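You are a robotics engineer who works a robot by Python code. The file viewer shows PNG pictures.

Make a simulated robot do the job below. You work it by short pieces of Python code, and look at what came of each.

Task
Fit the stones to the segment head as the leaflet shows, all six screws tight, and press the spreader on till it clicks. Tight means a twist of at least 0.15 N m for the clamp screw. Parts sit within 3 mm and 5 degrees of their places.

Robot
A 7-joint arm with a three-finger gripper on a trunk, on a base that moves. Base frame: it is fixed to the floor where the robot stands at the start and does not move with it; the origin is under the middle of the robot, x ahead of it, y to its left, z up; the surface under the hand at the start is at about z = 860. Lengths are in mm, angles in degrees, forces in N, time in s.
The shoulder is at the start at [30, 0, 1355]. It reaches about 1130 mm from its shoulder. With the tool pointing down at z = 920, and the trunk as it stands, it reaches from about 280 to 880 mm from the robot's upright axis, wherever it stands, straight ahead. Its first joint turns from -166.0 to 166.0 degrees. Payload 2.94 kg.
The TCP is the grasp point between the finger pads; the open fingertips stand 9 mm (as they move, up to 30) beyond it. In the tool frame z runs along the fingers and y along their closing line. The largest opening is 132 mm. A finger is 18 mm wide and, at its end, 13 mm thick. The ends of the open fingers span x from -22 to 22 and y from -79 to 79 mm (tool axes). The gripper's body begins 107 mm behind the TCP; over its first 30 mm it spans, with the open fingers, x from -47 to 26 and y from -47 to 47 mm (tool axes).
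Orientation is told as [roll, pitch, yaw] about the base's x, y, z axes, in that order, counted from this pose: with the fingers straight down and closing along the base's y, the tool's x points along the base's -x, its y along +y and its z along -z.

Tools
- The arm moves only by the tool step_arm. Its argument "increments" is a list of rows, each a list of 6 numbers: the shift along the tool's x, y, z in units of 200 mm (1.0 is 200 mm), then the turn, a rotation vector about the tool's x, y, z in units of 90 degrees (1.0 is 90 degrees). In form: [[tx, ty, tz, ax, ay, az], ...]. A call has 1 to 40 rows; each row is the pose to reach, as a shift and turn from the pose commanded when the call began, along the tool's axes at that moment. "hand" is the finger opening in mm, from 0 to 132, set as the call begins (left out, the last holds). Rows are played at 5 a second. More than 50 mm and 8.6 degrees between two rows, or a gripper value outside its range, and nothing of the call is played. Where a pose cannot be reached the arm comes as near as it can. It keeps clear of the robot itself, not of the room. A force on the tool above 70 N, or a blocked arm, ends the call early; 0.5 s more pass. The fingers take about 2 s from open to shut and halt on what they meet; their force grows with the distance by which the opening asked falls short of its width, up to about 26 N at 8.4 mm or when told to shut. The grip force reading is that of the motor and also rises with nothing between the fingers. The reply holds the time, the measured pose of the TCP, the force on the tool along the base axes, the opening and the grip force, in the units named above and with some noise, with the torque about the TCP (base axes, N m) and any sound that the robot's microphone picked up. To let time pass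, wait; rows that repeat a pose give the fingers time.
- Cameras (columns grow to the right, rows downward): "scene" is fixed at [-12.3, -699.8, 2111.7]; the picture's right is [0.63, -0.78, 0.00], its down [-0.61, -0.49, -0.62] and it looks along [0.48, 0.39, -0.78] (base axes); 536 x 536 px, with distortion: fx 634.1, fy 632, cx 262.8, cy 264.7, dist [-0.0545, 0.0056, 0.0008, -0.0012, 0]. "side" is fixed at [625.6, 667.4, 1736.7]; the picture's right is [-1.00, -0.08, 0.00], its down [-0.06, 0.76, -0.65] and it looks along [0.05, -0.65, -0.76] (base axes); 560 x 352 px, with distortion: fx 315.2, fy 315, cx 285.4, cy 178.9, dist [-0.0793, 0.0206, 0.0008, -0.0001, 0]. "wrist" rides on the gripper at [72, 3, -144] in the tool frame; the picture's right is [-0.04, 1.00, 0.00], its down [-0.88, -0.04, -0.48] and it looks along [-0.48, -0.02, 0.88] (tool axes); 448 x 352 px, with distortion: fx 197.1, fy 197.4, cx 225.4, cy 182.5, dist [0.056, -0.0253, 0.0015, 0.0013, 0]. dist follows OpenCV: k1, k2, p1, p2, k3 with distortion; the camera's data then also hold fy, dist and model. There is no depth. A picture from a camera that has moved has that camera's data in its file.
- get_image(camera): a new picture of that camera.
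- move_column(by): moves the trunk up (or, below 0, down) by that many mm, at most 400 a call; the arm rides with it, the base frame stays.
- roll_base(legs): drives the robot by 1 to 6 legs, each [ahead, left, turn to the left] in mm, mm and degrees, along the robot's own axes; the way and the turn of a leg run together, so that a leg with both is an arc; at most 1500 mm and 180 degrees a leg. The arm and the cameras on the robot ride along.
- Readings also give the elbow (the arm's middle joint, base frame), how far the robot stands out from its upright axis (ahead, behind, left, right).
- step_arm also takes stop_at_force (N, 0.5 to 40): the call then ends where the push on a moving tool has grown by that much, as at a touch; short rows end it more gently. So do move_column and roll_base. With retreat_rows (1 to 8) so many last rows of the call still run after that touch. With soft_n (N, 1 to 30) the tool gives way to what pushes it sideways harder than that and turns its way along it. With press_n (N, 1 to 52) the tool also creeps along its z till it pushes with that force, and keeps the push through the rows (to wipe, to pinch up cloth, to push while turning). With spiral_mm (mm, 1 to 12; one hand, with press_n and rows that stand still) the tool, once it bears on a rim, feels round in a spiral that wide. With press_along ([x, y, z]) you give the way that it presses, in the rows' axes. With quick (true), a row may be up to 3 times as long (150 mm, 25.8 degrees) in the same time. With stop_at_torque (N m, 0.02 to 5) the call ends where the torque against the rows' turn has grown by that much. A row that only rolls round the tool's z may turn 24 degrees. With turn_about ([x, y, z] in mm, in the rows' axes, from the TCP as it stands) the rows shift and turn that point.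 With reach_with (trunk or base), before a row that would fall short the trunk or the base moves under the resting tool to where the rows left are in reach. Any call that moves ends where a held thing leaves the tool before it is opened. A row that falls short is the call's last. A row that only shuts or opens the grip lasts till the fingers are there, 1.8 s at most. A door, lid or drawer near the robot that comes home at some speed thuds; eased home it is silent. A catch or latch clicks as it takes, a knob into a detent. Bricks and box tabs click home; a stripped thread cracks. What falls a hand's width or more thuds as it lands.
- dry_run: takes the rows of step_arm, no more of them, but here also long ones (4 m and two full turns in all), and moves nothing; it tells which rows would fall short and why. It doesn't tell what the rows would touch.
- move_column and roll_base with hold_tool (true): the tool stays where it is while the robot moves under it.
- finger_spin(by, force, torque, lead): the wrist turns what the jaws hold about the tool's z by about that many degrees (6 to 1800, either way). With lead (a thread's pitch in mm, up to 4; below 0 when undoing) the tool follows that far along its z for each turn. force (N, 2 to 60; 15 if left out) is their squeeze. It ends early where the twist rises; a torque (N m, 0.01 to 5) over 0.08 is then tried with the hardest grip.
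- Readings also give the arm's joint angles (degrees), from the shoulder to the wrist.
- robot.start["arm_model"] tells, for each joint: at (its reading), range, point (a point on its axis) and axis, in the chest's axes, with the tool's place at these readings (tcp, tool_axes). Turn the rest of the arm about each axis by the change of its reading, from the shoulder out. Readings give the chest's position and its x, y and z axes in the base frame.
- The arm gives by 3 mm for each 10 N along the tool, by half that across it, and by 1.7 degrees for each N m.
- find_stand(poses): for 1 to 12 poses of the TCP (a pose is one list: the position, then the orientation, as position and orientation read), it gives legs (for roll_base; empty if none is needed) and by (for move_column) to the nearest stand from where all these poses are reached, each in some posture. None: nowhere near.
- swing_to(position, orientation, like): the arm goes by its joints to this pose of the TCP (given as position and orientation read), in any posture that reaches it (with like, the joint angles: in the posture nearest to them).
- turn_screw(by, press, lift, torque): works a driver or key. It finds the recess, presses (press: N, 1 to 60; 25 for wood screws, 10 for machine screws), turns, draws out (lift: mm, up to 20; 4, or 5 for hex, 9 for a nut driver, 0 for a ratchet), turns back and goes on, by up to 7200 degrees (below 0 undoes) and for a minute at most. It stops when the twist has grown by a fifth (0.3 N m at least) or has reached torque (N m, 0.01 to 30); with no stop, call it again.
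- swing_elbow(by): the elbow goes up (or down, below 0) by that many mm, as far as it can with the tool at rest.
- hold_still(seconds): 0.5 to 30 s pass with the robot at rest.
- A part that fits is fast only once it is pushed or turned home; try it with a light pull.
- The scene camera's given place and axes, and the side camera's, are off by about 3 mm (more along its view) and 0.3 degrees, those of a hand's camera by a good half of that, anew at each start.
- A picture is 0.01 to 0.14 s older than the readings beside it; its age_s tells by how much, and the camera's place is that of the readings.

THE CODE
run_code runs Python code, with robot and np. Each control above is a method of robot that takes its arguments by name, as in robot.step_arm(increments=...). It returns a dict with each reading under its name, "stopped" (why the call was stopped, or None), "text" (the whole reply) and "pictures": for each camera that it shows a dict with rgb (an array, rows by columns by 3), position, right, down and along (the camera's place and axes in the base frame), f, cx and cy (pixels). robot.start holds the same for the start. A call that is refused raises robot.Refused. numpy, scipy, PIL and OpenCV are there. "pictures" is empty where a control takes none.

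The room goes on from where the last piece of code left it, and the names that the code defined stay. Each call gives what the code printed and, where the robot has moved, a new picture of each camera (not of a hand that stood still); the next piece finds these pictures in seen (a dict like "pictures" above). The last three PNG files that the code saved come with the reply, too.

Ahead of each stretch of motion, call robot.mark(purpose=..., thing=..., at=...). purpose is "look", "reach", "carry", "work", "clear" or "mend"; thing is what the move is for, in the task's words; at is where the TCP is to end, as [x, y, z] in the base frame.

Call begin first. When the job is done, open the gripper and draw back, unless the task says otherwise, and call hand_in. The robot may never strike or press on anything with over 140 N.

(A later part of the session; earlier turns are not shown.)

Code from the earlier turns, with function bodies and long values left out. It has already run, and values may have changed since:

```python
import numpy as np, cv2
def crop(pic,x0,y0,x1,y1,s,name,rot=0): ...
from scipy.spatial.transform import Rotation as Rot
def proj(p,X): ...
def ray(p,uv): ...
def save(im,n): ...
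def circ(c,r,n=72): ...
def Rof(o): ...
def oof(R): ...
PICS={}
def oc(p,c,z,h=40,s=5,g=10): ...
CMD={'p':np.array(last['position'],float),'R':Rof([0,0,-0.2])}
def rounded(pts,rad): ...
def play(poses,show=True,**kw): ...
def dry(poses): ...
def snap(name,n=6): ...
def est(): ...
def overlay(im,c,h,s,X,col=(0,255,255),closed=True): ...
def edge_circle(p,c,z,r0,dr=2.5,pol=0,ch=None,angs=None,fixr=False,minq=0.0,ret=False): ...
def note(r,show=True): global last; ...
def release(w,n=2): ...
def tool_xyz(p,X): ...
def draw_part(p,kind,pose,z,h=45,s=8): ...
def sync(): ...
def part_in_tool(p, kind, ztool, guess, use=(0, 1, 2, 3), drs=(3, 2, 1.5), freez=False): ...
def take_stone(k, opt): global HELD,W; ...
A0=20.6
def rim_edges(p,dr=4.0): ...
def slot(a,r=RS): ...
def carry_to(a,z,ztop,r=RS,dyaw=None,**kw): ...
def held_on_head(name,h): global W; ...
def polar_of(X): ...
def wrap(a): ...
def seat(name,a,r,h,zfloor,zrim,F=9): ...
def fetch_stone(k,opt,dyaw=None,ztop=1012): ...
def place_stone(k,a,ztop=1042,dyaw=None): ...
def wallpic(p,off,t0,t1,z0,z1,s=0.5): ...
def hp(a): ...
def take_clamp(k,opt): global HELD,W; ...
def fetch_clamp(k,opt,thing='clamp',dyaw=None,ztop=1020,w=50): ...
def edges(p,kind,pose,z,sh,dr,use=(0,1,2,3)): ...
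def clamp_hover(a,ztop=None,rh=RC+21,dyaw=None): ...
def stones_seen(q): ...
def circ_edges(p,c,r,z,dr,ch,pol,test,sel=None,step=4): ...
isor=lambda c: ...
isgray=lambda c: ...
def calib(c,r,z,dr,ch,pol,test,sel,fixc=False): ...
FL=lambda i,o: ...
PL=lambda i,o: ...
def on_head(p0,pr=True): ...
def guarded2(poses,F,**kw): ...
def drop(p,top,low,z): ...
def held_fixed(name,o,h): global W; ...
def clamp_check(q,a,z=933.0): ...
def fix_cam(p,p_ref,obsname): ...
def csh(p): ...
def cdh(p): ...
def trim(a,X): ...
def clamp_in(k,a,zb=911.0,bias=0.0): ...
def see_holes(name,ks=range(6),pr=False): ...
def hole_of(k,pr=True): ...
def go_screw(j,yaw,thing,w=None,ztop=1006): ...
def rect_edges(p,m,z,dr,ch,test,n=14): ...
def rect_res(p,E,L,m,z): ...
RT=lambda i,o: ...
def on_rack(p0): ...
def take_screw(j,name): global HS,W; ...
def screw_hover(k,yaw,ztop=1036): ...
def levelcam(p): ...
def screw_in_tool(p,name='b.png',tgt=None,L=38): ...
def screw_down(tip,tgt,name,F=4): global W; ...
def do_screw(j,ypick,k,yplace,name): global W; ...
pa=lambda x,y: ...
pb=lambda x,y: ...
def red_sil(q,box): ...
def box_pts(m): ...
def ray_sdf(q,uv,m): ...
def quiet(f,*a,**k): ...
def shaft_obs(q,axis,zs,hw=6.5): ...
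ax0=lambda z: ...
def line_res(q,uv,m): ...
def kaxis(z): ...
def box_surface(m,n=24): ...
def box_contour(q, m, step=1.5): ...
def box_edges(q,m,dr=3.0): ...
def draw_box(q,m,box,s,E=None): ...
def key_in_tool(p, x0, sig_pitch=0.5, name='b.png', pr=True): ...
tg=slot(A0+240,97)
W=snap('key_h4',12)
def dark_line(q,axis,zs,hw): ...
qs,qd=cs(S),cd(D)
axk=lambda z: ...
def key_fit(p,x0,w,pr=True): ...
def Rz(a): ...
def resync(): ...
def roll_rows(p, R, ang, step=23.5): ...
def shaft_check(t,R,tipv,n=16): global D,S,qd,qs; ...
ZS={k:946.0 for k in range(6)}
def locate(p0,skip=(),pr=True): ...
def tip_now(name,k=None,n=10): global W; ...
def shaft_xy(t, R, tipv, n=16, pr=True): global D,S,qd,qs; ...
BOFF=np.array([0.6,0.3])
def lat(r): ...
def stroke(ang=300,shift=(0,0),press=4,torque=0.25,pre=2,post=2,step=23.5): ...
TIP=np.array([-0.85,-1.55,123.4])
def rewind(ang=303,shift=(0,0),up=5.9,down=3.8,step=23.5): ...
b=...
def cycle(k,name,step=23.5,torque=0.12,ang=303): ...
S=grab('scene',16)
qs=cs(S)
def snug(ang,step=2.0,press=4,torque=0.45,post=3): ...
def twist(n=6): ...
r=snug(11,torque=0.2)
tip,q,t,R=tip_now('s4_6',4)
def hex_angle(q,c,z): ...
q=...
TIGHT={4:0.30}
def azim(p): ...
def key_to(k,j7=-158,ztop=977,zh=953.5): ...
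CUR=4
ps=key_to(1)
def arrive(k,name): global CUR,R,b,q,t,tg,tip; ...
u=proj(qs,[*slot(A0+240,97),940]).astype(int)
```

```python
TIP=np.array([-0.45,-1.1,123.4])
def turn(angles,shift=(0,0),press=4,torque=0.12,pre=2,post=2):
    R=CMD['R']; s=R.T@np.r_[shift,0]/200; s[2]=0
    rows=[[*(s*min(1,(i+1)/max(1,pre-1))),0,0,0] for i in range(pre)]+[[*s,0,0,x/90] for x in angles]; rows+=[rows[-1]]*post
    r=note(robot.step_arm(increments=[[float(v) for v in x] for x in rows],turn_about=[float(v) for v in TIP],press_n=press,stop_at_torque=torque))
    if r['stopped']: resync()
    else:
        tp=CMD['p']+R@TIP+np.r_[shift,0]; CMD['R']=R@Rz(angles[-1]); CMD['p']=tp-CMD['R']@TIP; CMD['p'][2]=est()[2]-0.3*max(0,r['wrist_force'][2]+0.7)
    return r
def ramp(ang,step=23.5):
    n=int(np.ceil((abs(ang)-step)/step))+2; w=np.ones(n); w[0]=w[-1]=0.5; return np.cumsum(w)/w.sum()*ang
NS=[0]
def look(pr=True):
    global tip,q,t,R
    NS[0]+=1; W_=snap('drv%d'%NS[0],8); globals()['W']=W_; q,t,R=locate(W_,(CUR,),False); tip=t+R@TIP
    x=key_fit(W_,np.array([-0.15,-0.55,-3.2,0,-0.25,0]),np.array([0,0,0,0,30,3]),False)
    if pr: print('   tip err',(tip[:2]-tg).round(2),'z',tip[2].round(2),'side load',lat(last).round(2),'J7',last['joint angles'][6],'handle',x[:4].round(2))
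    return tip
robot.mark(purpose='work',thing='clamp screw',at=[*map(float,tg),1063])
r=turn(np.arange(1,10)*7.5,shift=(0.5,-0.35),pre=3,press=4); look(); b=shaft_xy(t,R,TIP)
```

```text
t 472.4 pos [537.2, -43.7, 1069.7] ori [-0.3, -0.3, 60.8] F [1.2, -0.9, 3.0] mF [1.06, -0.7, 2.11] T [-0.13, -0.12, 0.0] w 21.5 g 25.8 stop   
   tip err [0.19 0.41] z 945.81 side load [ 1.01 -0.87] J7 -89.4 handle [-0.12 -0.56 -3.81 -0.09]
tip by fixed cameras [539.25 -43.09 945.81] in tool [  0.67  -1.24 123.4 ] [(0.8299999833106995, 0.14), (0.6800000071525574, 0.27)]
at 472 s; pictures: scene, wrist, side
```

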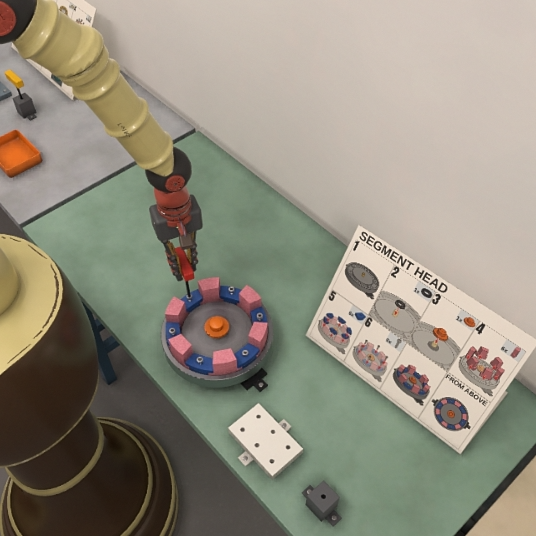

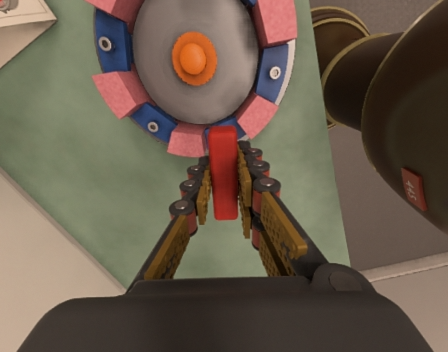

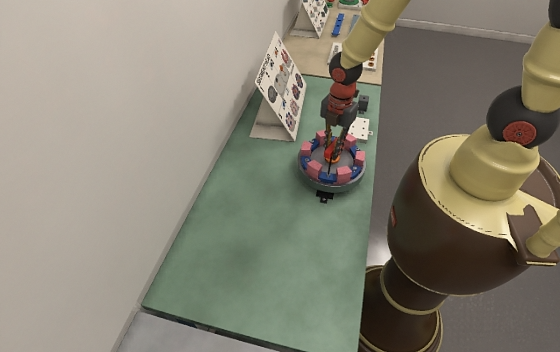

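```python
def rewind(ang=303,shift=(0,0),up=5.9,down=3.8):
    R=CMD['R']; Fz=max(0,np.mean([last['wrist_force'][2],(last.get('mean force') or last['wrist_force'])[2]])+0.7); L=up+0.3*Fz
    P=lambda v:list(R.T@np.array(v,float)/200)
    u=2.0 if last['torque'][2]>0.06 else 0.0
    rows=[P([*shift,0.65*L])+[0,0,-u/90],P([*shift,L])+[0,0,-u/90]]+[P([*shift,L])+[0,0,-(u+x)/90] for x in ramp(ang-u)]
    rows+=[P([*shift,L-down*f])+[0,0,-ang/90] for f in (0.3,0.7,1,1,1)]
    r=note(robot.step_arm(increments=[[float(v) for v in x] for x in rows],turn_about=[float(v) for v in TIP]))
    tp=CMD['p']+R@TIP+np.r_[shift,L-down]; CMD['R']=R@Rz(-ang); CMD['p']=tp-CMD['R']@TIP
    return r
TURNED={}
def forward(to=153):
    j=last['joint angles'][6]; r=turn(ramp(to-j),shift=0.55*lat(last)); TURNED[CUR]=TURNED.get(CUR,0)+r['joint angles'][6]-j
    look(); print('   turned so far',round(TURNED[CUR])); return r
def drive(n):
    for i in range(n):
        if last['joint angles'][6]>140:
            z0=tip[2]; r=rewind(303,0.55*lat(last)); look()
            if r['mean force'][2]>2.5 or np.linalg.norm(tip[:2]-tg)>1.5: print('not in the recess?'); return 'out'
        else: z0=tip[2]
        r=forward()
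        if r['stopped'] or r['torque'][2]>0.1: return 'seat'
        if tip[2]>z0+1.2: print('did not sink'); return 'out'
    return 'more'
print(drive(3))
```

```text
t 476.2 pos [538.2, -43.8, 1066.2] ori [-0.2, 0.3, 178.6] F [-0.2, 1.2, 4.6] mF [-0.06, 0.29, 2.1] T [0.06, 0.03, 0.02] w 21.5 g 25.9 stop   
   tip err [ 0.25 -0.07] z 943.09 side load [-0.15  0.39] J7 152.6 handle [-0.23 -0.61 -3.09 -0.  ]
   turned so far 242
t 480.5 pos [539.4, -42.3, 1066.8] ori [0.1, 0.3, 121.5] F [-0.6, -1.0, 0.3] mF [0.02, -0.79, 0.94] T [-0.13, 0.01, -0.03] w 21.5 g 25.8 stop   
   tip err [-0.08  0.03] z 944.46 side load [-0.03 -0.92] J7 -148.4 handle [-0.15 -0.55 -3.67 -0.06]
t 485.0 pos [538.3, -42.7, 1065.8] ori [-0.1, 0.4, -179.7] F [0.0, 0.4, 3.8] mF [0.04, 0.11, 3.2] T [0.01, -0.03, 0.0] w 21.5 g 26.2 stop   
   tip err [ 0.38 -0.15] z 941.78 side load [0.14 0.1 ] J7 150.6 handle [-0.18 -0.53 -3.19  0.11]
   turned so far 541
t 489.3 pos [539.3, -42.7, 1068.4] ori [0.1, -0.2, 123.0] F [0.7, 0.7, -1.0] mF [0.35, 0.02, -0.37] T [-0.01, 0.01, -0.02] w 21.5 g 25.8 stop   
   tip err [ 0.05 -0.08] z 944.07 side load [ 0.13 -0.03] J7 -150.9 handle [-0.19 -0.53 -3.5  -0.06]
t 493.8 pos [539.3, -42.9, 1064.9] ori [0.1, -0.1, 179.2] F [-1.4, 0.7, 3.9] mF [-0.93, -0.31, 2.73] T [0.02, 0.13, -0.01] w 21.5 g 26.0 stop   
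   tip err [ 0.4  -0.25] z 940.81 side load [-0.99 -0.07] J7 153.4 handle [-0.19 -0.49 -3.12  0.11]
   turned so far 845
more
at 494 s; pictures: scene, wrist, side
```

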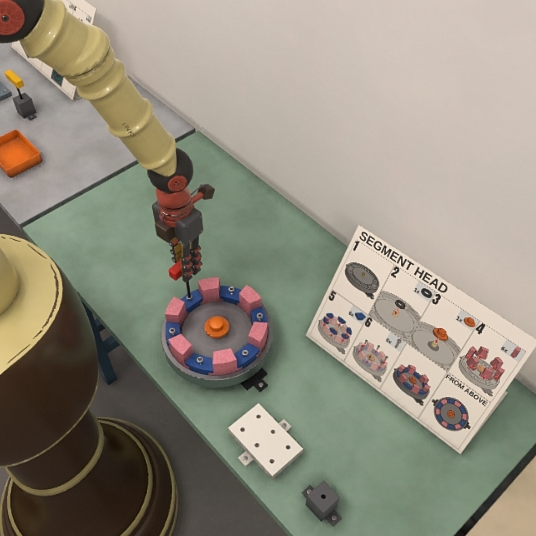

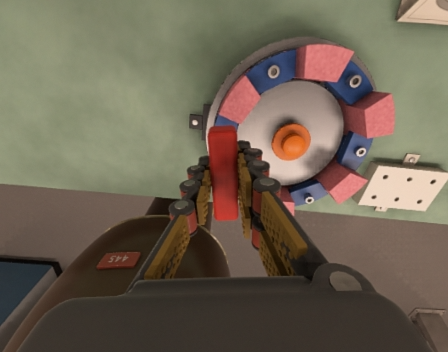

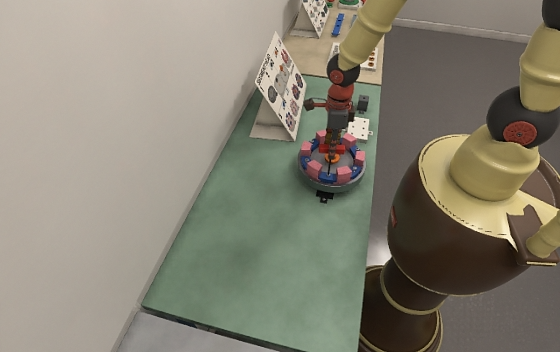

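```python
res=drive(3); print(res,last['stopped'])
```

```text
t 498.2 pos [538.2, -42.6, 1065.9] ori [0.0, 0.4, 122.5] F [0.1, -2.0, -0.9] mF [0.15, -0.72, -1.33] T [-0.18, -0.01, -0.03] w 21.5 g 26.4 stop   
   tip err [-0.04 -0.25] z 942.05 side load [ 0.12 -1.09] J7 -149.7 handle [-0.2  -0.52 -3.49 -0.08]
t 502.8 pos [539.5, -44.1, 1062.8] ori [-0.3, 0.0, 179.6] F [-0.1, 1.4, 1.3] mF [-0.75, 1.2, 2.99] T [0.15, 0.04, 0.0] w 21.5 g 25.7 stop   
   tip err [ 0.15 -0.04] z 939.61 side load [-0.54  1.2 ] J7 151.6 handle [-0.21 -0.54 -3.1   0.04]
   turned so far 1147
t 507.1 pos [537.7, -43.6, 1066.8] ori [-0.2, 0.2, 122.7] F [1.0, -1.0, -0.2] mF [0.81, -1.31, -0.15] T [-0.09, -0.19, 0.01] w 21.5 g 25.5 stop   
   tip err [-0.24 -0.07] z 942.89 side load [ 1.17 -1.02] J7 -150.8 handle [-0.19 -0.52 -3.47 -0.06]
t 511.6 pos [539.4, -41.7, 1061.4] ori [0.2, 0.1, -169.1] F [-0.6, -0.3, -0.2] mF None T [0.01, 0.09, 0.02] w 21.5 g 25.5 stop stopped in row 16: the torque grew by the amount asked; the   
   tip err [ 0.3  -0.34] z 938.36 side load [-0.68 -0.05] J7 141.7 handle [-0.2  -0.54 -3.11  0.  ]
   turned so far 1439
seat stopped in row 16: the torque grew by the amount asked; the commanded pose is now the measured one
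at 512 s; pictures: scene, wrist, side
```

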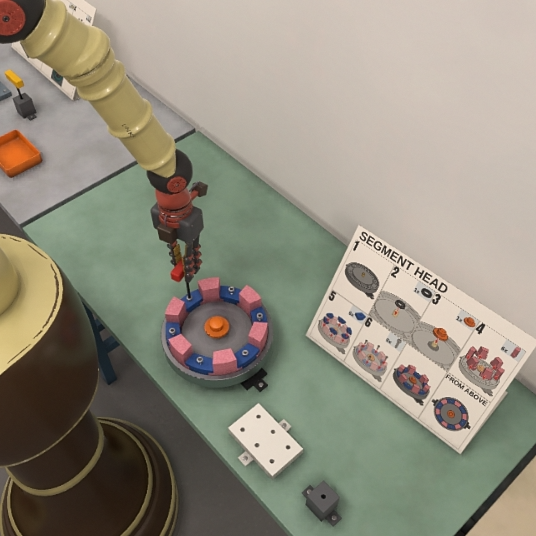

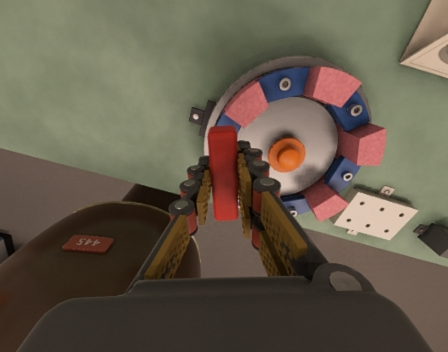

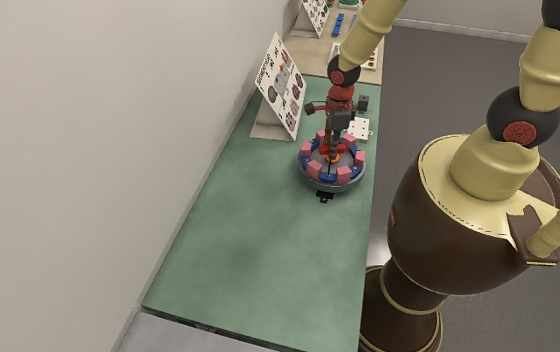

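```python
r=snug(25,step=3.2,torque=0.33); print(r['joint angles'][6],r['torque'],r['stopped']); look()
```

```text
t 515.5 pos [539.4, -43.0, 1062.8] ori [0.1, 0.5, 165.9] F [-0.1, 0.8, 3.3] mF [0.62, 0.94, 3.53] T [-0.06, 0.04, 0.18] w 21.5 g 26.1 stop   
166.3 [-0.06, 0.04, 0.18] None
   tip err [ 0.21 -0.11] z 938.28 side load [0.15 0.23] J7 166.3 handle [-0.17 -0.52 -3.39  0.11]
at 515 s; pictures: scene, wrist, side
```

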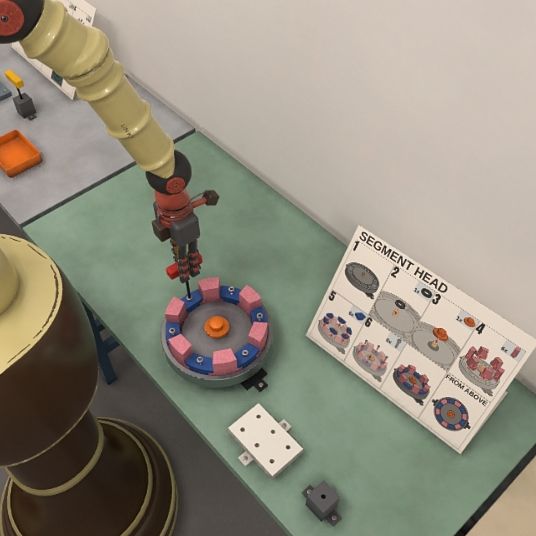

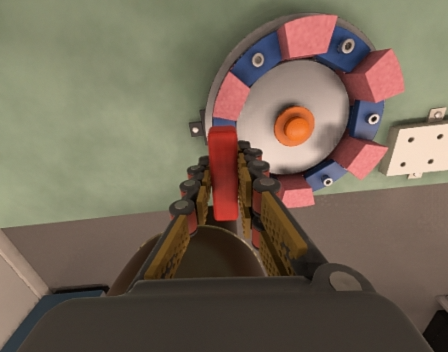

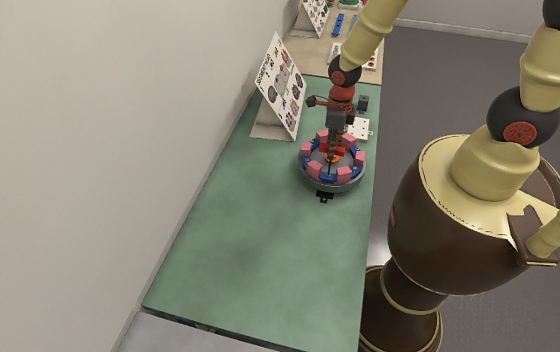

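```python
r=rewind(64,0.55*lat(last)); look()
if r['mean force'][2]<2.5:
    r=snug(23,step=3.2,torque=0.36); print(r['joint angles'][6],r['torque'],r['stopped']); look()
```

```text
t 518.0 pos [539.2, -43.2, 1064.0] ori [0.0, 0.0, -130.1] F [-0.2, -0.2, -0.9] mF [-0.7, -0.59, -1.3] T [-0.05, 0.04, 0.03] w 21.5 g 25.9 stop   
   tip err [ 0.28 -0.1 ] z 941.35 side load [-0.51 -0.5 ] J7 101.9 handle [-0.25 -0.56 -2.91  0.14]
t 521.7 pos [539.2, -43.0, 1062.8] ori [-0.1, 0.0, -150.9] F [-0.7, -0.2, -0.7] mF None T [-0.01, 0.05, 0.02] w 21.5 g 26.4 stop stopped in row 8: the torque grew by the amount asked; the c  
123.0 [-0.01, 0.05, 0.02] stopped in row 8: the torque grew by the amount asked; the commanded pose is now the measured one
   tip err [0.54 0.19] z 940.28 side load [-0.51 -0.12] J7 123.0 handle [-0.26 -0.53 -3.13  0.31]
at 522 s; pictures: scene, wrist, side
```

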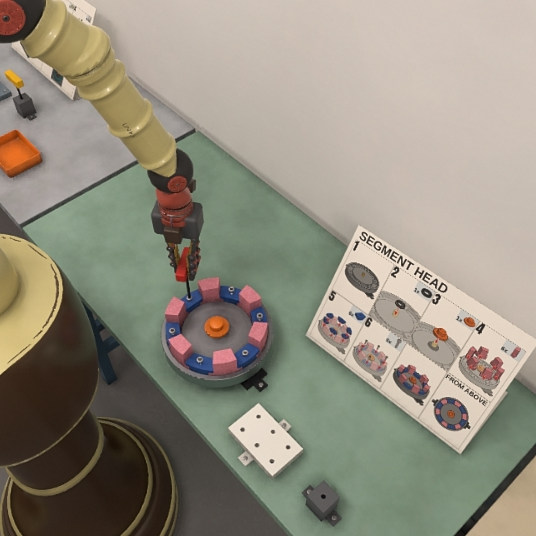

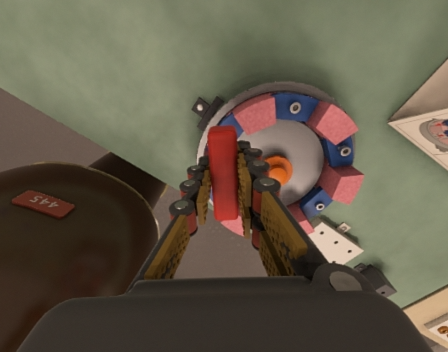

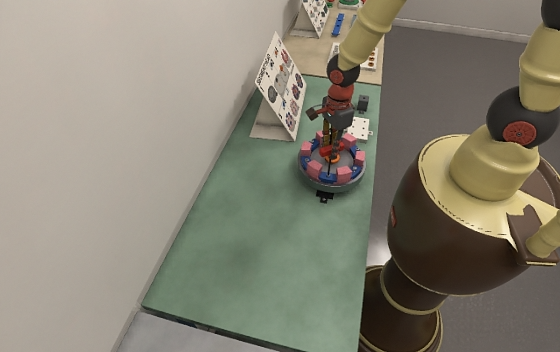

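```python
TIGHT[1]=0.36; ZS[1]=940.8
def key_to(k,j7=-158,ztop=977,zh=955):
    tg=slot(A0+60*k,97); u_=3 if last['torque'][2]>0.08 else 0
    robot.mark(purpose='carry',thing='hex key',at=[*map(float,tg),zh+123.4])
    y0=oof(CMD['R'])[2]; dyaw=(last['joint angles'][6]+azim(tg)-azim(CMD['p']))-j7
    Rs=CMD['R']; Rn=Rof([0,0,y0+dyaw]); end=np.r_[tg-(Rn@TIP)[:2]-[0.2,0.9],zh+123.4]
    c=CMD['p'].copy(); Ru=Rs@Rz(-u_); zt=ztop+123.4
    ps=[(c+[0,0,1],Ru),(c+[0,0,5],Ru),(c+[0,0,14],Ru)]
    n=max(10,int(np.ceil(abs(dyaw)/23.5))+2); w=np.ones(n); w[0]=w[-1]=0.5; a=np.cumsum(w)/w.sum()
    P=rounded([ps[-1][0],np.r_[c[:2],zt],np.r_[end[:2],zt],end+[0,0,4]],[12,12]); s=np.r_[0,np.cumsum(np.linalg.norm(np.diff(P,axis=0),axis=1))]
    u=np.linspace(0,1,n+1)[1:]; v0=9*n/s[-1]; v1=3*n/s[-1]; f=(u**3-2*u**2+u)*v0+(-2*u**3+3*u**2)+(u**3-u**2)*v1
    Rl=Rof([0,0,y0+u_]); rest=Rot.from_matrix(Ru.T@Rl).as_rotvec()
    for ai,fi in zip(a,f):
        ps.append((np.array([np.interp(fi*s[-1],s,P[:,j]) for j in range(3)]),Rz((dyaw-u_)*ai)@Ru@Rot.from_rotvec(rest*ai).as_matrix()))
    ps+=[(end+[0,0,1.5],Rn),(end,Rn),(end,Rn),(end,Rn)]
    return ps
def engage():
    e=(tip[:2]-tg)
    robot.mark(purpose='work',thing='clamp screw',at=[*map(float,tg),1063])
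    r=turn(np.arange(1,10)*7.5,shift=-e,pre=3,press=4); look(); return tip[2]<947
arrive(5,'s5_h')
if np.linalg.norm(tip[:2]-tg)<2.5 and np.linalg.norm(tip[:2]-b[:2])<1.8: print(engage())
```

```text
t 526.0 pos [596.8, -202.3, 1079.1] ori [-0.3, 0.2, 117.6] F [-0.1, -0.1, -0.3] mF [-0.13, -0.24, -0.16] T [-0.03, -0.01, -0.02] w 21.5 g 25.8 stop   
[39.7, 17.1, 35.6, 94.2, 0.4, 32.6, -157.8]
locate [1.3  0.64 0.55 0.07] [52, 27] {1: [0.06, -0.02], 3: [-0.01, 0.03], 4: [0.05, -0.12]} tcp [ 597.11 -201.31 1079.44] read [ 596.8 -202.3 1079.1] [ -0.08   0.03 117.71]
tip [ 598.06 -200.39  956.04] err [-0.55 -0.67] cmd [ 597.65 -201.53 1078.4 ]
[-0.16 -0.45 -3.15  0.23 -0.25  0.  ] 58 0.078 0.443
tip by fixed cameras [ 597.05 -200.18  956.04] in tool [ -1.1   -0.31 123.4 ] [(0.6700000166893005, 0.22), (0.6299999952316284, 0.36)]
t 529.1 pos [596.8, -200.1, 1067.1] ori [-0.2, 0.4, 49.9] F [-0.7, -1.8, 0.8] mF [-1.38, -1.1, 2.99] T [-0.14, 0.09, 0.02] w 21.5 g 26.0 stop   
   tip err [-0.14 -0.63] z 943.84 side load [-1.05 -1.11] J7 -88.7 handle [-0.25 -0.52 -3.39 -0.07]
True
at 529 s; pictures: scene, wrist, side, a.png
```

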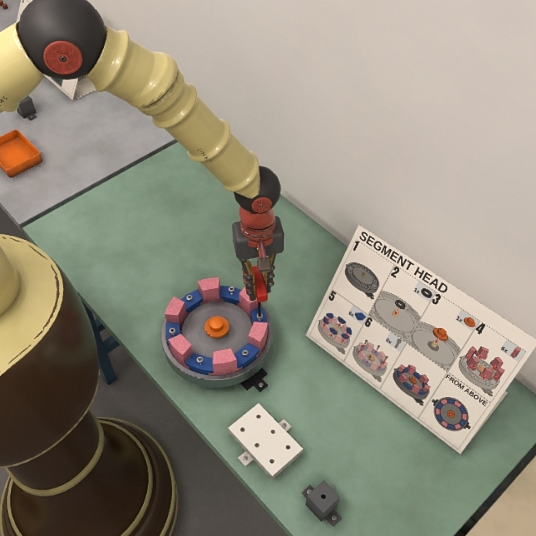

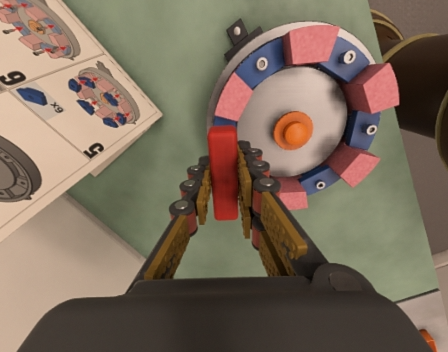

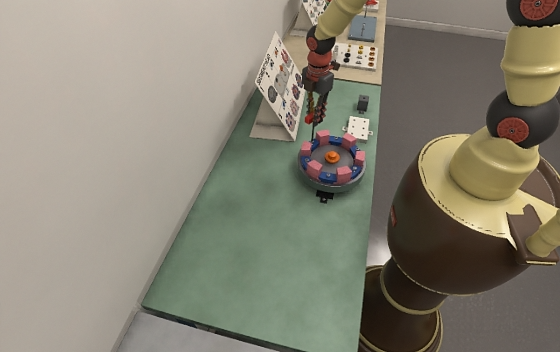

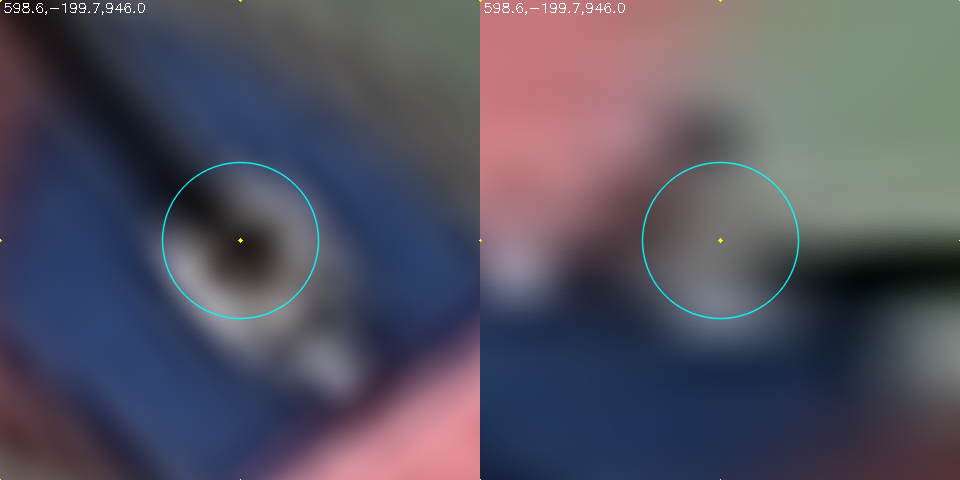

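```python
def finish(first=36):
    need=first
    for i in range(3):
        if last['joint angles'][6]+need>167:
            r=rewind(64,0.55*lat(last)); look(); need+=4
            if r['mean force'][2]>2.5: return 'out'
        r=snug(need,step=3.2,torque=0.38); look(); T=r['torque'][2]
        if r['stopped']: TIGHT[CUR]=('stop',0.38); break
        if T>=0.245: TIGHT[CUR]=T; break
        need=float(np.clip((0.29-T)/0.0065,6,36))
    ZS[CUR]=940.8
    return TIGHT.get(CUR)
res=drive(6); print(res)
if res=='seat': print('tight',finish(36 if last['stopped'] else (0.29-last['torque'][2])/0.0065))
```

```text
t 532.9 pos [597.1, -201.9, 1067.3] ori [-0.5, 0.0, 168.4] F [1.1, 1.0, 1.9] mF [0.19, 1.25, 2.79] T [0.2, -0.09, 0.01] w 21.5 g 25.4 stop   
   tip err [ 0.33 -0.59] z 943.44 side load [0.46 1.43] J7 150.7 handle [-0.17 -0.48 -2.96  0.13]
   turned so far 239
t 537.2 pos [596.4, -200.5, 1067.5] ori [-0.3, 0.1, 111.3] F [0.6, -0.9, -1.5] mF [0.27, -0.76, -0.14] T [-0.1, -0.04, -0.02] w 21.5 g 25.7 stop   
   tip err [-0.12 -0.09] z 944.26 side load [ 0.3  -0.78] J7 -151.7 handle [-0.19 -0.56 -3.01 -0.02]
t 541.7 pos [597.0, -200.6, 1064.0] ori [0.0, 0.2, 166.6] F [-0.5, -0.2, 2.5] mF [0.31, 0.1, 4.01] T [-0.05, -0.01, -0.03] w 21.5 g 26.2 stop   
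   tip err [ 0.14 -0.5 ] z 942.3 side load [ 0.2  -0.15] J7 153.4 handle [-0.13 -0.52 -3.    0.06]
   turned so far 544
t 546.0 pos [596.7, -200.3, 1068.3] ori [-0.2, 0.1, 109.7] F [0.0, -1.6, 1.1] mF [0.72, -0.96, 0.87] T [-0.1, -0.05, 0.01] w 21.5 g 25.6 stop   
   tip err [-0.41  0.05] z 945.23 side load [ 0.56 -0.88] J7 -149.8 handle [-0.16 -0.57 -3.08  0.  ]
t 550.5 pos [598.4, -200.6, 1064.3] ori [-0.1, -0.3, 166.9] F [0.2, 0.6, 3.0] mF [-0.58, 0.22, 2.76] T [0.08, 0.14, 0.01] w 21.5 g 25.7 stop   
   tip err [ 0.28 -0.39] z 940.85 side load [-0.85  0.43] J7 153.4 handle [-0.15 -0.48 -2.96  0.1 ]
   turned so far 848
t 554.8 pos [595.7, -199.4, 1069.2] ori [0.0, -0.1, 110.2] F [-1.2, 0.8, 4.3] mF [-1.42, 0.62, 4.07] T [0.13, 0.18, -0.01] w 21.5 g 26.1 stop   
   tip err [-1.51  1.06] z 945.29 side load [-1.44  0.83] J7 -150.2 handle [-0.14 -0.55 -3.11 -0.05]
not in the recess?
out
at 555 s; pictures: scene, wrist, side
```

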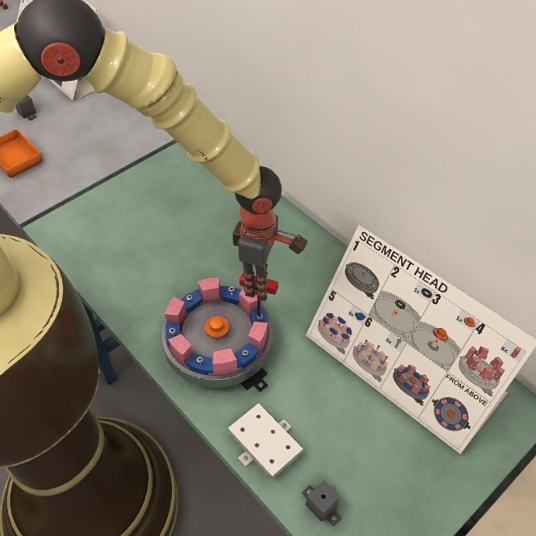

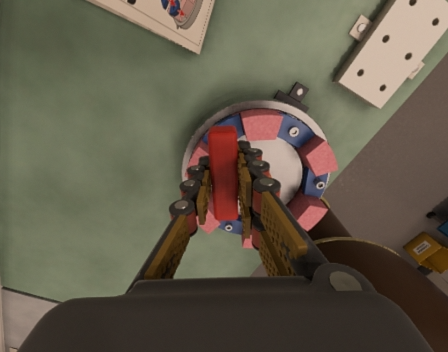

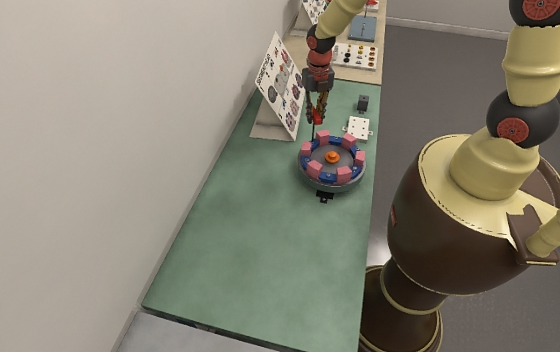

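```python
def drive(n):
    for i in range(n):
        z0=tip[2]
        if last['joint angles'][6]>140:
            r=rewind(303,0.45*lat(last)+[0.25,-0.5]); look()
            if r['mean force'][2]>2.5 or np.linalg.norm(tip[:2]-tg)>1.5:
                print('not in the recess?')
                if not reenter(z0): return 'out'
        r=forward()
        if r['stopped'] or r['torque'][2]>0.1: return 'seat'
        if tip[2]>z0+1.5: print('did not sink'); return 'out'
    return 'more'
def reenter(z0):
    free=(tip[:2]-tg)-0.6*lat(last)
    r=turn(np.arange(1,10)*7.5,shift=-1.2*free,pre=3,press=3); look(); return tip[2]<z0+2.2
print(reenter(940.85))
```

```text
t 558.1 pos [598.1, -198.7, 1065.2] ori [-0.1, 0.0, 42.3] F [-1.3, -0.9, -0.4] mF [-0.58, -0.46, -0.53] T [-0.15, 0.1, 0.0] w 21.5 g 25.8 stop   
   tip err [0.18 0.05] z 941.97 side load [-0.69 -0.83] J7 -82.1 handle [-0.23 -0.49 -3.45 -0.17]
True
at 558 s; pictures: scene, wrist, side
```

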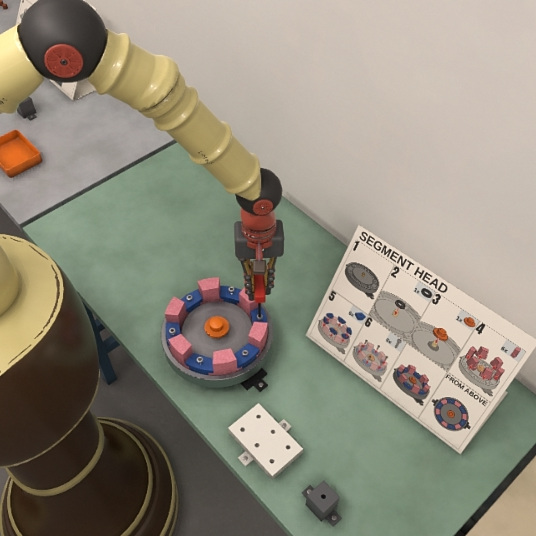

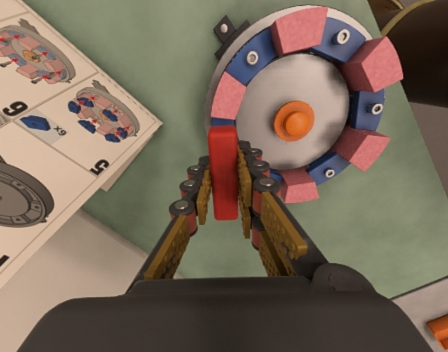

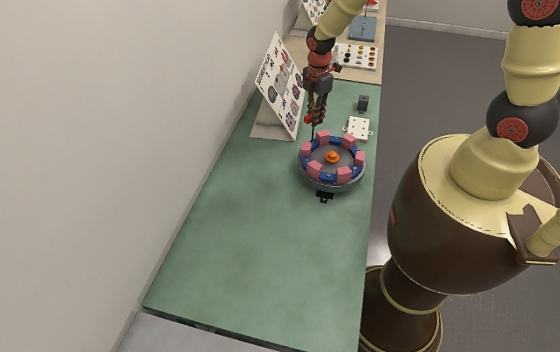

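```python
res=drive(5); print(res)
if res=='seat': print('tight',finish(36 if last['stopped'] else (0.29-last['torque'][2])/0.0065))
```

```text
t 561.8 pos [598.3, -200.1, 1063.0] ori [0.0, 0.0, 167.3] F [0.1, 2.5, 2.6] mF [-0.06, 0.95, 2.16] T [0.13, -0.06, 0.03] w 21.5 g 25.3 stop   
   tip err [ 0.07 -0.54] z 940.4 side load [0.21 1.  ] J7 152.6 handle [-0.16 -0.5  -2.94  0.07]
   turned so far 1082
t 566.1 pos [597.9, -202.0, 1064.9] ori [-0.3, 0.0, 110.3] F [0.1, 1.5, -0.2] mF [0.37, 0.95, -0.44] T [0.13, -0.08, 0.0] w 21.5 g 25.9 stop   
   tip err [-0.09 -0.27] z 941.79 side load [0.51 1.  ] J7 -150.7 handle [-0.16 -0.55 -3.02 -0.06]
t 570.6 pos [599.3, -200.4, 1061.7] ori [0.1, -0.3, 166.4] F [-1.0, 0.8, 2.9] mF [-0.46, 0.64, 3.28] T [0.05, 0.08, 0.01] w 21.5 g 26.3 stop   
   tip err [ 0.22 -0.48] z 939.23 side load [-0.55  0.52] J7 154.3 handle [-0.2  -0.51 -2.88  0.08]
   turned so far 1387
t 574.9 pos [597.2, -201.1, 1064.9] ori [-0.2, -0.2, 109.7] F [0.0, 0.3, -0.6] mF [-0.16, 0.4, -0.88] T [0.04, 0.06, -0.03] w 21.5 g 26.2 stop   
   tip err [ 0.12 -0.24] z 941.14 side load [-0.32  0.36] J7 -149.9 handle [-0.1  -0.54 -3.06 -0.07]
t 576.7 pos [597.4, -199.5, 1061.3] ori [0.1, -0.2, 65.5] F [-0.3, 0.3, 0.5] mF None T [0.08, 0.01, 0.01] w 21.5 g 25.8 stop stopped in row 6: the torque grew by the amount asked; the c  
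   tip err [ 0.3  -0.39] z 939.04 side load [-0.16  0.52] J7 -105.7 handle [-0.15 -0.57 -3.53 -0.08]
   turned so far 1432
seat
t 582.2 pos [598.0, -198.1, 1061.6] ori [0.2, 0.2, 30.4] F [-2.1, 0.3, 3.2] mF [-0.69, 0.07, 3.67] T [-0.05, -0.03, 0.31] w 21.5 g 25.6 stop   
   tip err [ 0.51 -0.42] z 938.47 side load [-0.22 -0.17] J7 -69.6 handle [-0.18 -0.56 -3.46  0.2 ]
tight 0.31
at 582 s; pictures: scene, wrist, side
```

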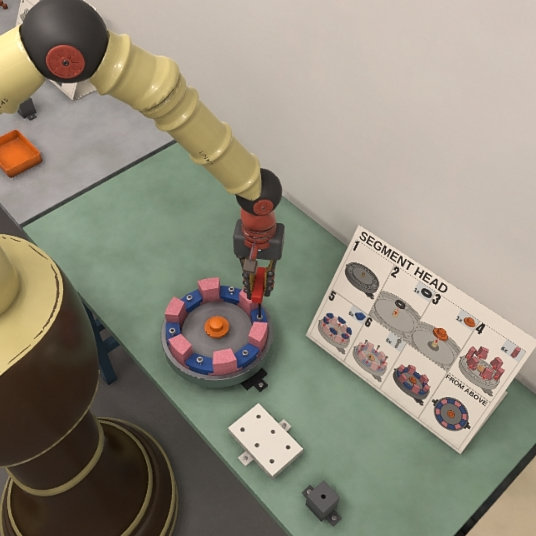

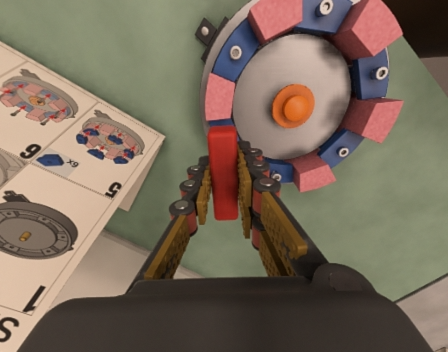

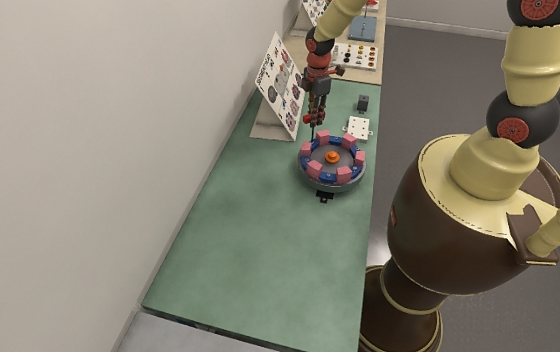

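```python
ps=key_to(2); pe,Re=ps[-1]
test=ps[2::3]+[(pe-[0,0,17],Re@Rz(a)) for a in range(0,321,40)]
print(dry(test))
if 'every row is in reach' in dry(test):
    arrive(2,'s2_h')
    if np.linalg.norm(tip[:2]-tg)<2.5: print(engage())
```

```text
every row is in reach
t 585.7 pos [446.8, -78.1, 1077.6] ori [0.1, 0.3, 119.1] F [-0.3, 0.2, -1.0] mF [-0.17, 0.04, -0.55] T [-0.01, 0.01, 0.0] w 21.5 g 25.8 stop   
[39.8, -4.6, 45.6, 119.4, -0.4, 19.3, -158.7]
locate [ 1.25  1.47  0.57 -0.03] [40, 52, 53] {0: [-0.14, 0.03], 1: [0.04, 0.07], 3: [-0.15, -0.03]} tcp [ 447.15  -78.34 1077.84] read [ 446.8  -78.1 1077.6] [  0.23   0.2  119.07]
tip [447.67 -78.02 954.43] err [-1.02 -1.44] cmd [ 447.75  -78.41 1078.4 ]
[-0.13 -0.54 -3.23  0.27 -0.25 -0.  ] 58 0.075 0.422
tip by fixed cameras [448.76 -75.52 954.43] in tool [ -2.11  -3.26 123.39] [(0.7200000286102295, 0.21), (0.6399999856948853, 0.9)]
t 588.9 pos [448.8, -75.5, 1067.6] ori [0.0, 0.7, 51.6] F [-1.8, -0.8, 1.3] mF [-0.48, -0.44, 1.7] T [-0.15, 0.21, -0.03] w 21.5 g 25.7 stop   
   tip err [0.2  0.08] z 944.35 side load [-1.09 -0.82] J7 -88.5 handle [-0.12 -0.59 -3.56  0.04]
True
at 589 s; pictures: scene, wrist, side, a.png
```

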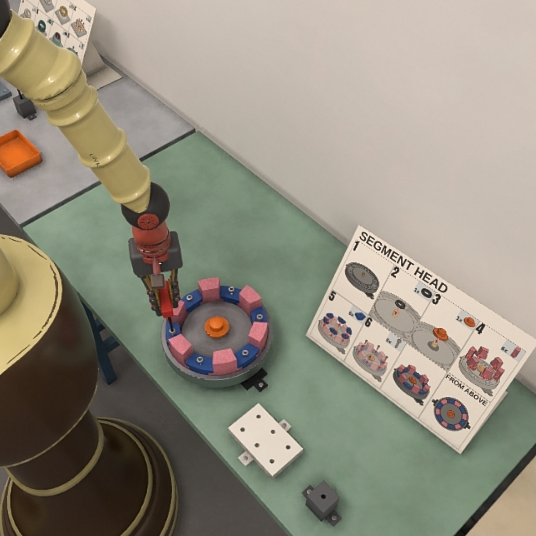

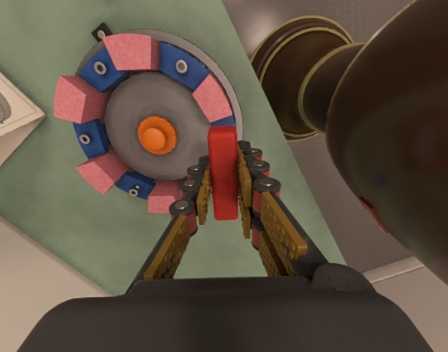

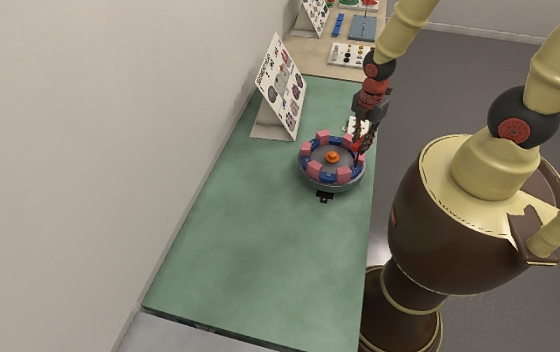

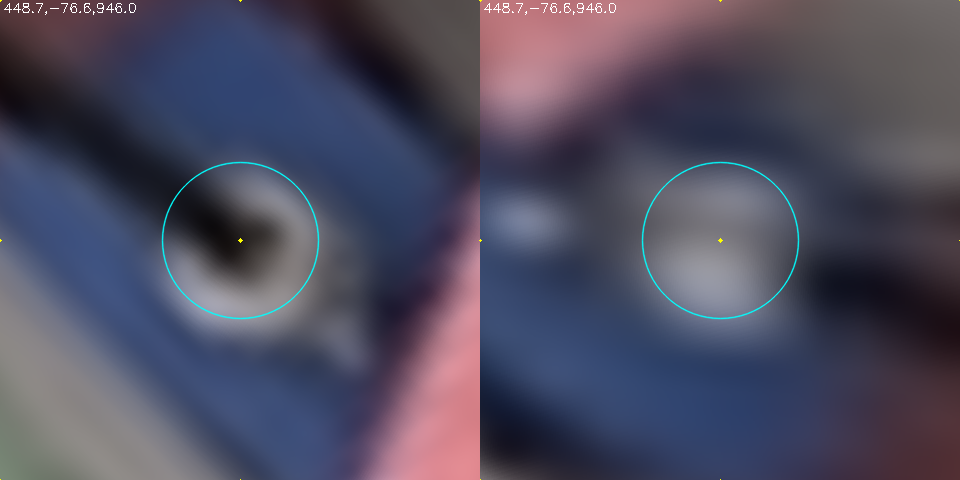

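```python
def axis_dist(q_,uv):
    d=ray(q_,np.array(uv,float)); o=q_['position'][:2]-[156,138.5]; s_=-(o@d[:2])/(d[:2]@d[:2]); X=q_['position']+s_*d; return np.linalg.norm(X[:2]-[156,138.5]).round(0),X[2].round(0)
print([axis_dist(qd,u) for u in ((387,215),(396,185),(418,152))],[axis_dist(q,u) for u in ((327,130),(345,180),(400,250))],np.linalg.norm(tg-[156,138.5]))
rb=max(axis_dist(qd,u)[0] for u in ((387,215),(396,185),(418,152)))
if np.linalg.norm(tg-[156,138.5])-rb>125:
    res=drive(7); print(res)
    if res=='seat': print('tight',finish(35 if last['stopped'] else (0.29-last['torque'][2])/0.0065))
```

```text
[(np.float64(196.0), np.float64(863.0)), (np.float64(207.0), np.float64(1018.0)), (np.float64(187.0), np.float64(1160.0))] [(np.float64(111.0), np.float64(592.0)), (np.float64(184.0), np.float64(843.0)), (np.float64(206.0), np.float64(1024.0))] 363.22192694536017
t 592.8 pos [449.2, -76.4, 1065.8] ori [0.4, -0.2, 169.9] F [-1.0, 1.1, 1.4] mF [-0.95, 1.08, 3.87] T [0.08, 0.09, -0.04] w 21.5 g 25.7 stop   
   tip err [-0.03  0.01] z 942.53 side load [-0.84  0.86] J7 151.8 handle [-0.15 -0.59 -3.04 -0.14]
   turned so far 240
t 597.0 pos [448.1, -78.7, 1068.5] ori [-0.3, 0.1, 112.9] F [0.6, 1.2, -0.6] mF [0.19, 1.09, -0.31] T [0.09, -0.02, 0.03] w 21.5 g 26.1 stop   
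   tip err [-0.21 -0.25] z 945.58 side load [0.18 0.91] J7 -153.5 handle [-0.13 -0.53 -3.19  0.03]
t 601.7 pos [450.0, -74.7, 1064.3] ori [0.6, 0.0, 166.4] F [-0.3, 0.2, 4.0] mF [-0.32, 0.77, 2.86] T [0.05, 0.09, 0.01] w 21.5 g 26.2 stop   
   tip err [0.03 0.  ] z 941.37 side load [-0.52  0.59] J7 155.6 handle [-0.19 -0.57 -2.94 -0.09]
   turned so far 549
t 605.9 pos [447.3, -77.4, 1066.9] ori [0.2, 0.2, 109.4] F [0.4, 0.2, -1.0] mF [0.3, 0.29, -1.05] T [0.04, 0.02, -0.01] w 21.5 g 25.9 stop   
   tip err [-0.11 -0.14] z 944.2 side load [0.07 0.31] J7 -148.6 handle [-0.14 -0.53 -3.19 -0.02]
t 610.7 pos [449.6, -76.8, 1063.8] ori [0.3, 0.1, 167.8] F [-0.6, 0.3, 5.1] mF [-0.02, 0.48, 2.54] T [-0.03, 0.09, 0.02] w 21.5 g 25.3 stop   
   tip err [ 0.17 -0.03] z 940.53 side load [-0.37  0.12] J7 153.1 handle [-0.25 -0.57 -2.85 -0.1 ]
   turned so far 851
t 614.9 pos [447.0, -77.1, 1065.3] ori [0.2, 0.2, 110.8] F [-0.2, 0.0, -0.7] mF [-0.32, -0.9, -0.71] T [0.01, 0.02, 0.02] w 21.5 g 25.9 stop   
   tip err [-0.29 -0.17] z 943.2 side load [-0.24 -0.41] J7 -149.7 handle [-0.13 -0.52 -3.15 -0.04]
t 619.6 pos [449.0, -77.1, 1062.8] ori [0.1, 0.0, 168.0] F [-0.1, 1.3, 5.3] mF [-0.03, 0.6, 2.72] T [0.05, 0.09, 0.01] w 21.5 g 26.0 stop   
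   tip err [ 0.18 -0.11] z 939.21 side load [-0.38  0.5 ] J7 152.0 handle [-0.19 -0.58 -2.9  -0.12]
   turned so far 1153
t 623.9 pos [448.2, -76.4, 1066.3] ori [0.3, 0.4, 111.1] F [-0.9, 0.6, -0.6] mF [-0.25, 0.11, -0.61] T [0.08, 0.06, 0.03] w 21.5 g 26.0 stop   
   tip err [-0.15 -0.39] z 942.83 side load [-0.37  0.38] J7 -149.4 handle [-0.13 -0.54 -3.13  0.01]
t 628.3 pos [449.1, -77.0, 1061.1] ori [-0.2, -0.2, -166.8] F [-0.3, 0.6, -1.4] mF None T [0.09, 0.07, 0.01] w 21.5 g 25.4 stop stopped in row 16: the torque grew by the amount asked; the   
   tip err [ 0.11 -0.41] z 938.9 side load [-0.47  0.68] J7 127.3 handle [-0.07 -0.54 -3.14 -0.02]
   turned so far 1430
seat
t 632.8 pos [447.4, -76.9, 1063.5] ori [0.1, 0.1, 158.8] F [0.9, 1.4, -0.6] mF [0.93, 1.36, 3.68] T [-0.02, 0.01, 0.26] w 21.5 g 26.0 stop   
   tip err [-0.28 -0.17] z 938.41 side load [0.42 0.6 ] J7 161.2 handle [-0.14 -0.59 -3.18 -0.01]
tight 0.26
at 633 s; pictures: scene, wrist, side
```

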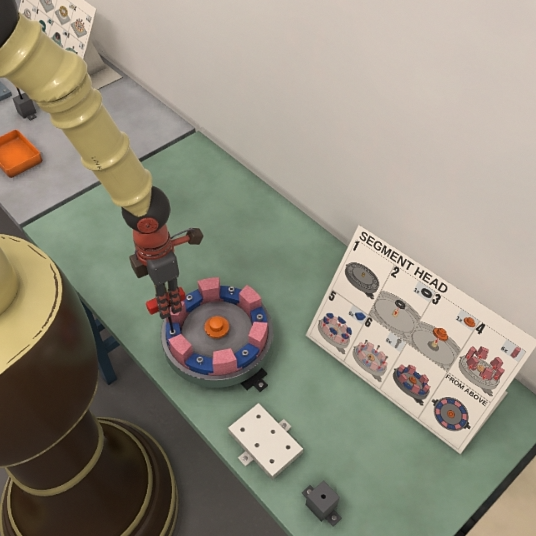

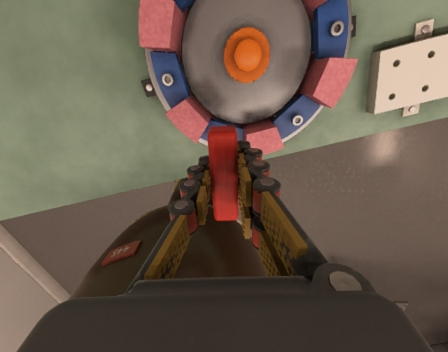

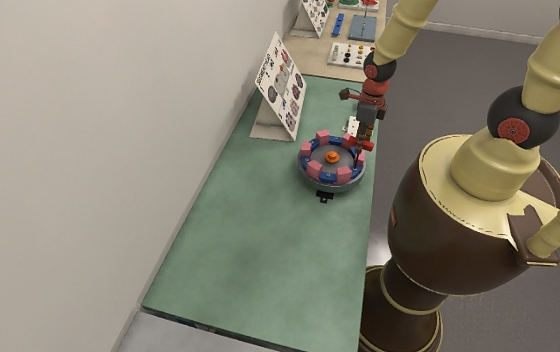

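```python
def whole(k,name):
    arrive(k,name)
    if np.linalg.norm(tip[:2]-tg)>2.5: return 'off'
    if not engage(): return 'not engaged'
    res=drive(7)
    if res=='seat': return 'tight',finish(36 if last['stopped'] else (0.29-last['torque'][2])/0.0065)
    return res
print(whole(0,'s0_h'))
```

```text
t 637.5 pos [612.0, -105.4, 1077.9] ori [-0.4, 0.5, 125.7] F [0.1, 0.2, -0.4] mF [0.21, -0.21, -0.61] T [-0.01, 0.0, 0.0] w 21.5 g 25.5 stop   
[30.0, 12.0, 38.4, 99.9, 0.5, 28.9, -156.4]
locate [0.96 0.59 1.46 0.06] [66, 44] {2: [0.01, 0.27], 3: [0.09, -0.05], 4: [0.0, -0.1], 5: [0.07, 0.0]} tcp [ 613.13 -105.99 1078.26] read [ 612.  -105.4 1077.9] [ -0.35   0.35 125.81]
tip [ 614.82 -105.15  954.87] err [ 0.38 -1.13] cmd [ 613.62 -105.93 1078.4 ]
[-0.09 -0.58 -3.44  0.07 -0.25 -0.01] 89 0.062 0.455
tip by fixed cameras [ 614.47 -106.31  954.87] in tool [  0.28  -0.14 123.4 ] [(0.800000011920929, 0.19), (0.7099999785423279, 0.28)]
t 640.5 pos [611.3, -103.0, 1068.6] ori [-0.7, 0.2, 58.3] F [0.2, -0.7, 0.9] mF [0.15, -0.72, 2.33] T [-0.16, -0.06, 0.03] w 21.5 g 25.6 stop   
   tip err [0.12 0.47] z 944.79 side load [ 0.32 -1.01] J7 -87.7 handle [-0.18 -0.53 -3.35 -0.05]
t 644.4 pos [614.0, -104.0, 1066.0] ori [0.0, 0.1, 177.6] F [-1.2, 0.0, 5.0] mF [-1.1, 0.2, 3.43] T [0.02, 0.15, -0.01] w 21.5 g 25.5 stop   
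   tip err [-0.1  -0.35] z 941.95 side load [-1.15  0.18] J7 152.3 handle [-0.21 -0.52 -2.85  0.17]
   turned so far 240
t 648.7 pos [612.3, -104.4, 1067.4] ori [-0.1, 0.2, 120.7] F [-0.7, 0.1, -1.4] mF [0.41, -0.15, -0.92] T [0.01, 0.04, 0.02] w 21.5 g 26.0 stop   
   tip err [-0.06  0.09] z 944.4 side load [ 0.04 -0.03] J7 -150.6 handle [-0.06 -0.58 -3.47  0.02]
t 653.2 pos [614.0, -104.8, 1064.9] ori [0.2, -0.1, 176.8] F [-0.6, 0.7, 2.7] mF [-0.32, 0.56, 3.02] T [0.16, 0.07, 0.01] w 21.5 g 26.1 stop   
   tip err [ 0.09 -0.39] z 941.15 side load [-0.44  0.93] J7 153.5 handle [-0.21 -0.48 -2.79  0.23]
   turned so far 544
t 657.5 pos [613.8, -104.5, 1066.4] ori [-0.2, 0.0, 119.8] F [-0.6, 0.1, -1.1] mF [-0.25, 0.25, -0.62] T [0.03, -0.01, 0.0] w 21.5 g 25.7 stop   
   tip err [ 0.03 -0.07] z 943.17 side load [-0.08  0.25] J7 -150.5 handle [-0.1  -0.57 -3.32  0.01]
t 662.0 pos [612.9, -104.1, 1063.4] ori [0.0, 0.6, 176.4] F [-0.1, 0.8, 2.6] mF [0.04, 1.38, 2.85] T [0.08, -0.03, 0.0] w 21.5 g 26.0 stop   
   tip err [0.1  0.01] z 940.22 side load [0.14 1.01] J7 152.7 handle [-0.2  -0.53 -2.84  0.12]
   turned so far 847
t 666.3 pos [612.6, -103.7, 1065.6] ori [-0.1, 0.2, 119.4] F [-1.0, -0.4, 0.3] mF [0.1, -0.41, -0.61] T [-0.07, 0.07, -0.01] w 21.5 g 26.1 stop   
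   tip err [ 0.21 -0.01] z 942.59 side load [-0.23 -0.49] J7 -149.4 handle [-0.12 -0.59 -3.25 -0.01]
t 671.0 pos [613.9, -104.3, 1062.0] ori [0.3, 0.2, 177.1] F [-1.2, -0.7, 2.6] mF [-1.09, 0.49, 3.16] T [-0.02, 0.06, 0.0] w 21.5 g 26.0 stop   
   tip err [0.13 0.15] z 939.19 side load [-0.79  0.16] J7 153.3 handle [-0.22 -0.5  -2.73  0.18]
   turned so far 1150
t 675.3 pos [614.0, -105.7, 1064.0] ori [-0.2, -0.2, 119.9] F [-0.7, -0.1, -1.0] mF [-1.09, 0.51, -0.46] T [0.04, 0.09, 0.0] w 21.5 g 25.6 stop   
   tip err [ 0.2  -0.06] z 941.58 side load [-0.91  0.42] J7 -150.5 handle [-0.1  -0.58 -3.24 -0.  ]
t 679.5 pos [614.8, -102.9, 1061.0] ori [-0.3, -0.3, -139.1] F [-0.6, 0.2, -0.5] mF None T [0.02, 0.11, -0.01] w 21.5 g 25.9 stop stopped in row 15: the torque grew by the amount asked; the   
   tip err [ 0.39 -0.3 ] z 938.98 side load [-0.79  0.17] J7 109.6 handle [-0.17 -0.49 -2.62  0.2 ]
   turned so far 1410
t 684.6 pos [613.7, -104.7, 1061.0] ori [0.2, 0.5, -174.6] F [0.6, 0.4, 2.6] mF [0.1, 0.95, 3.16] T [0.01, -0.02, 0.31] w 21.5 g 25.9 stop   
   tip err [0.   0.07] z 938.17 side load [0.13 0.52] J7 144.4 handle [-0.08 -0.57 -2.94  0.14]
('tight', 0.31)
at 685 s; pictures: scene, wrist, side, a.png
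```

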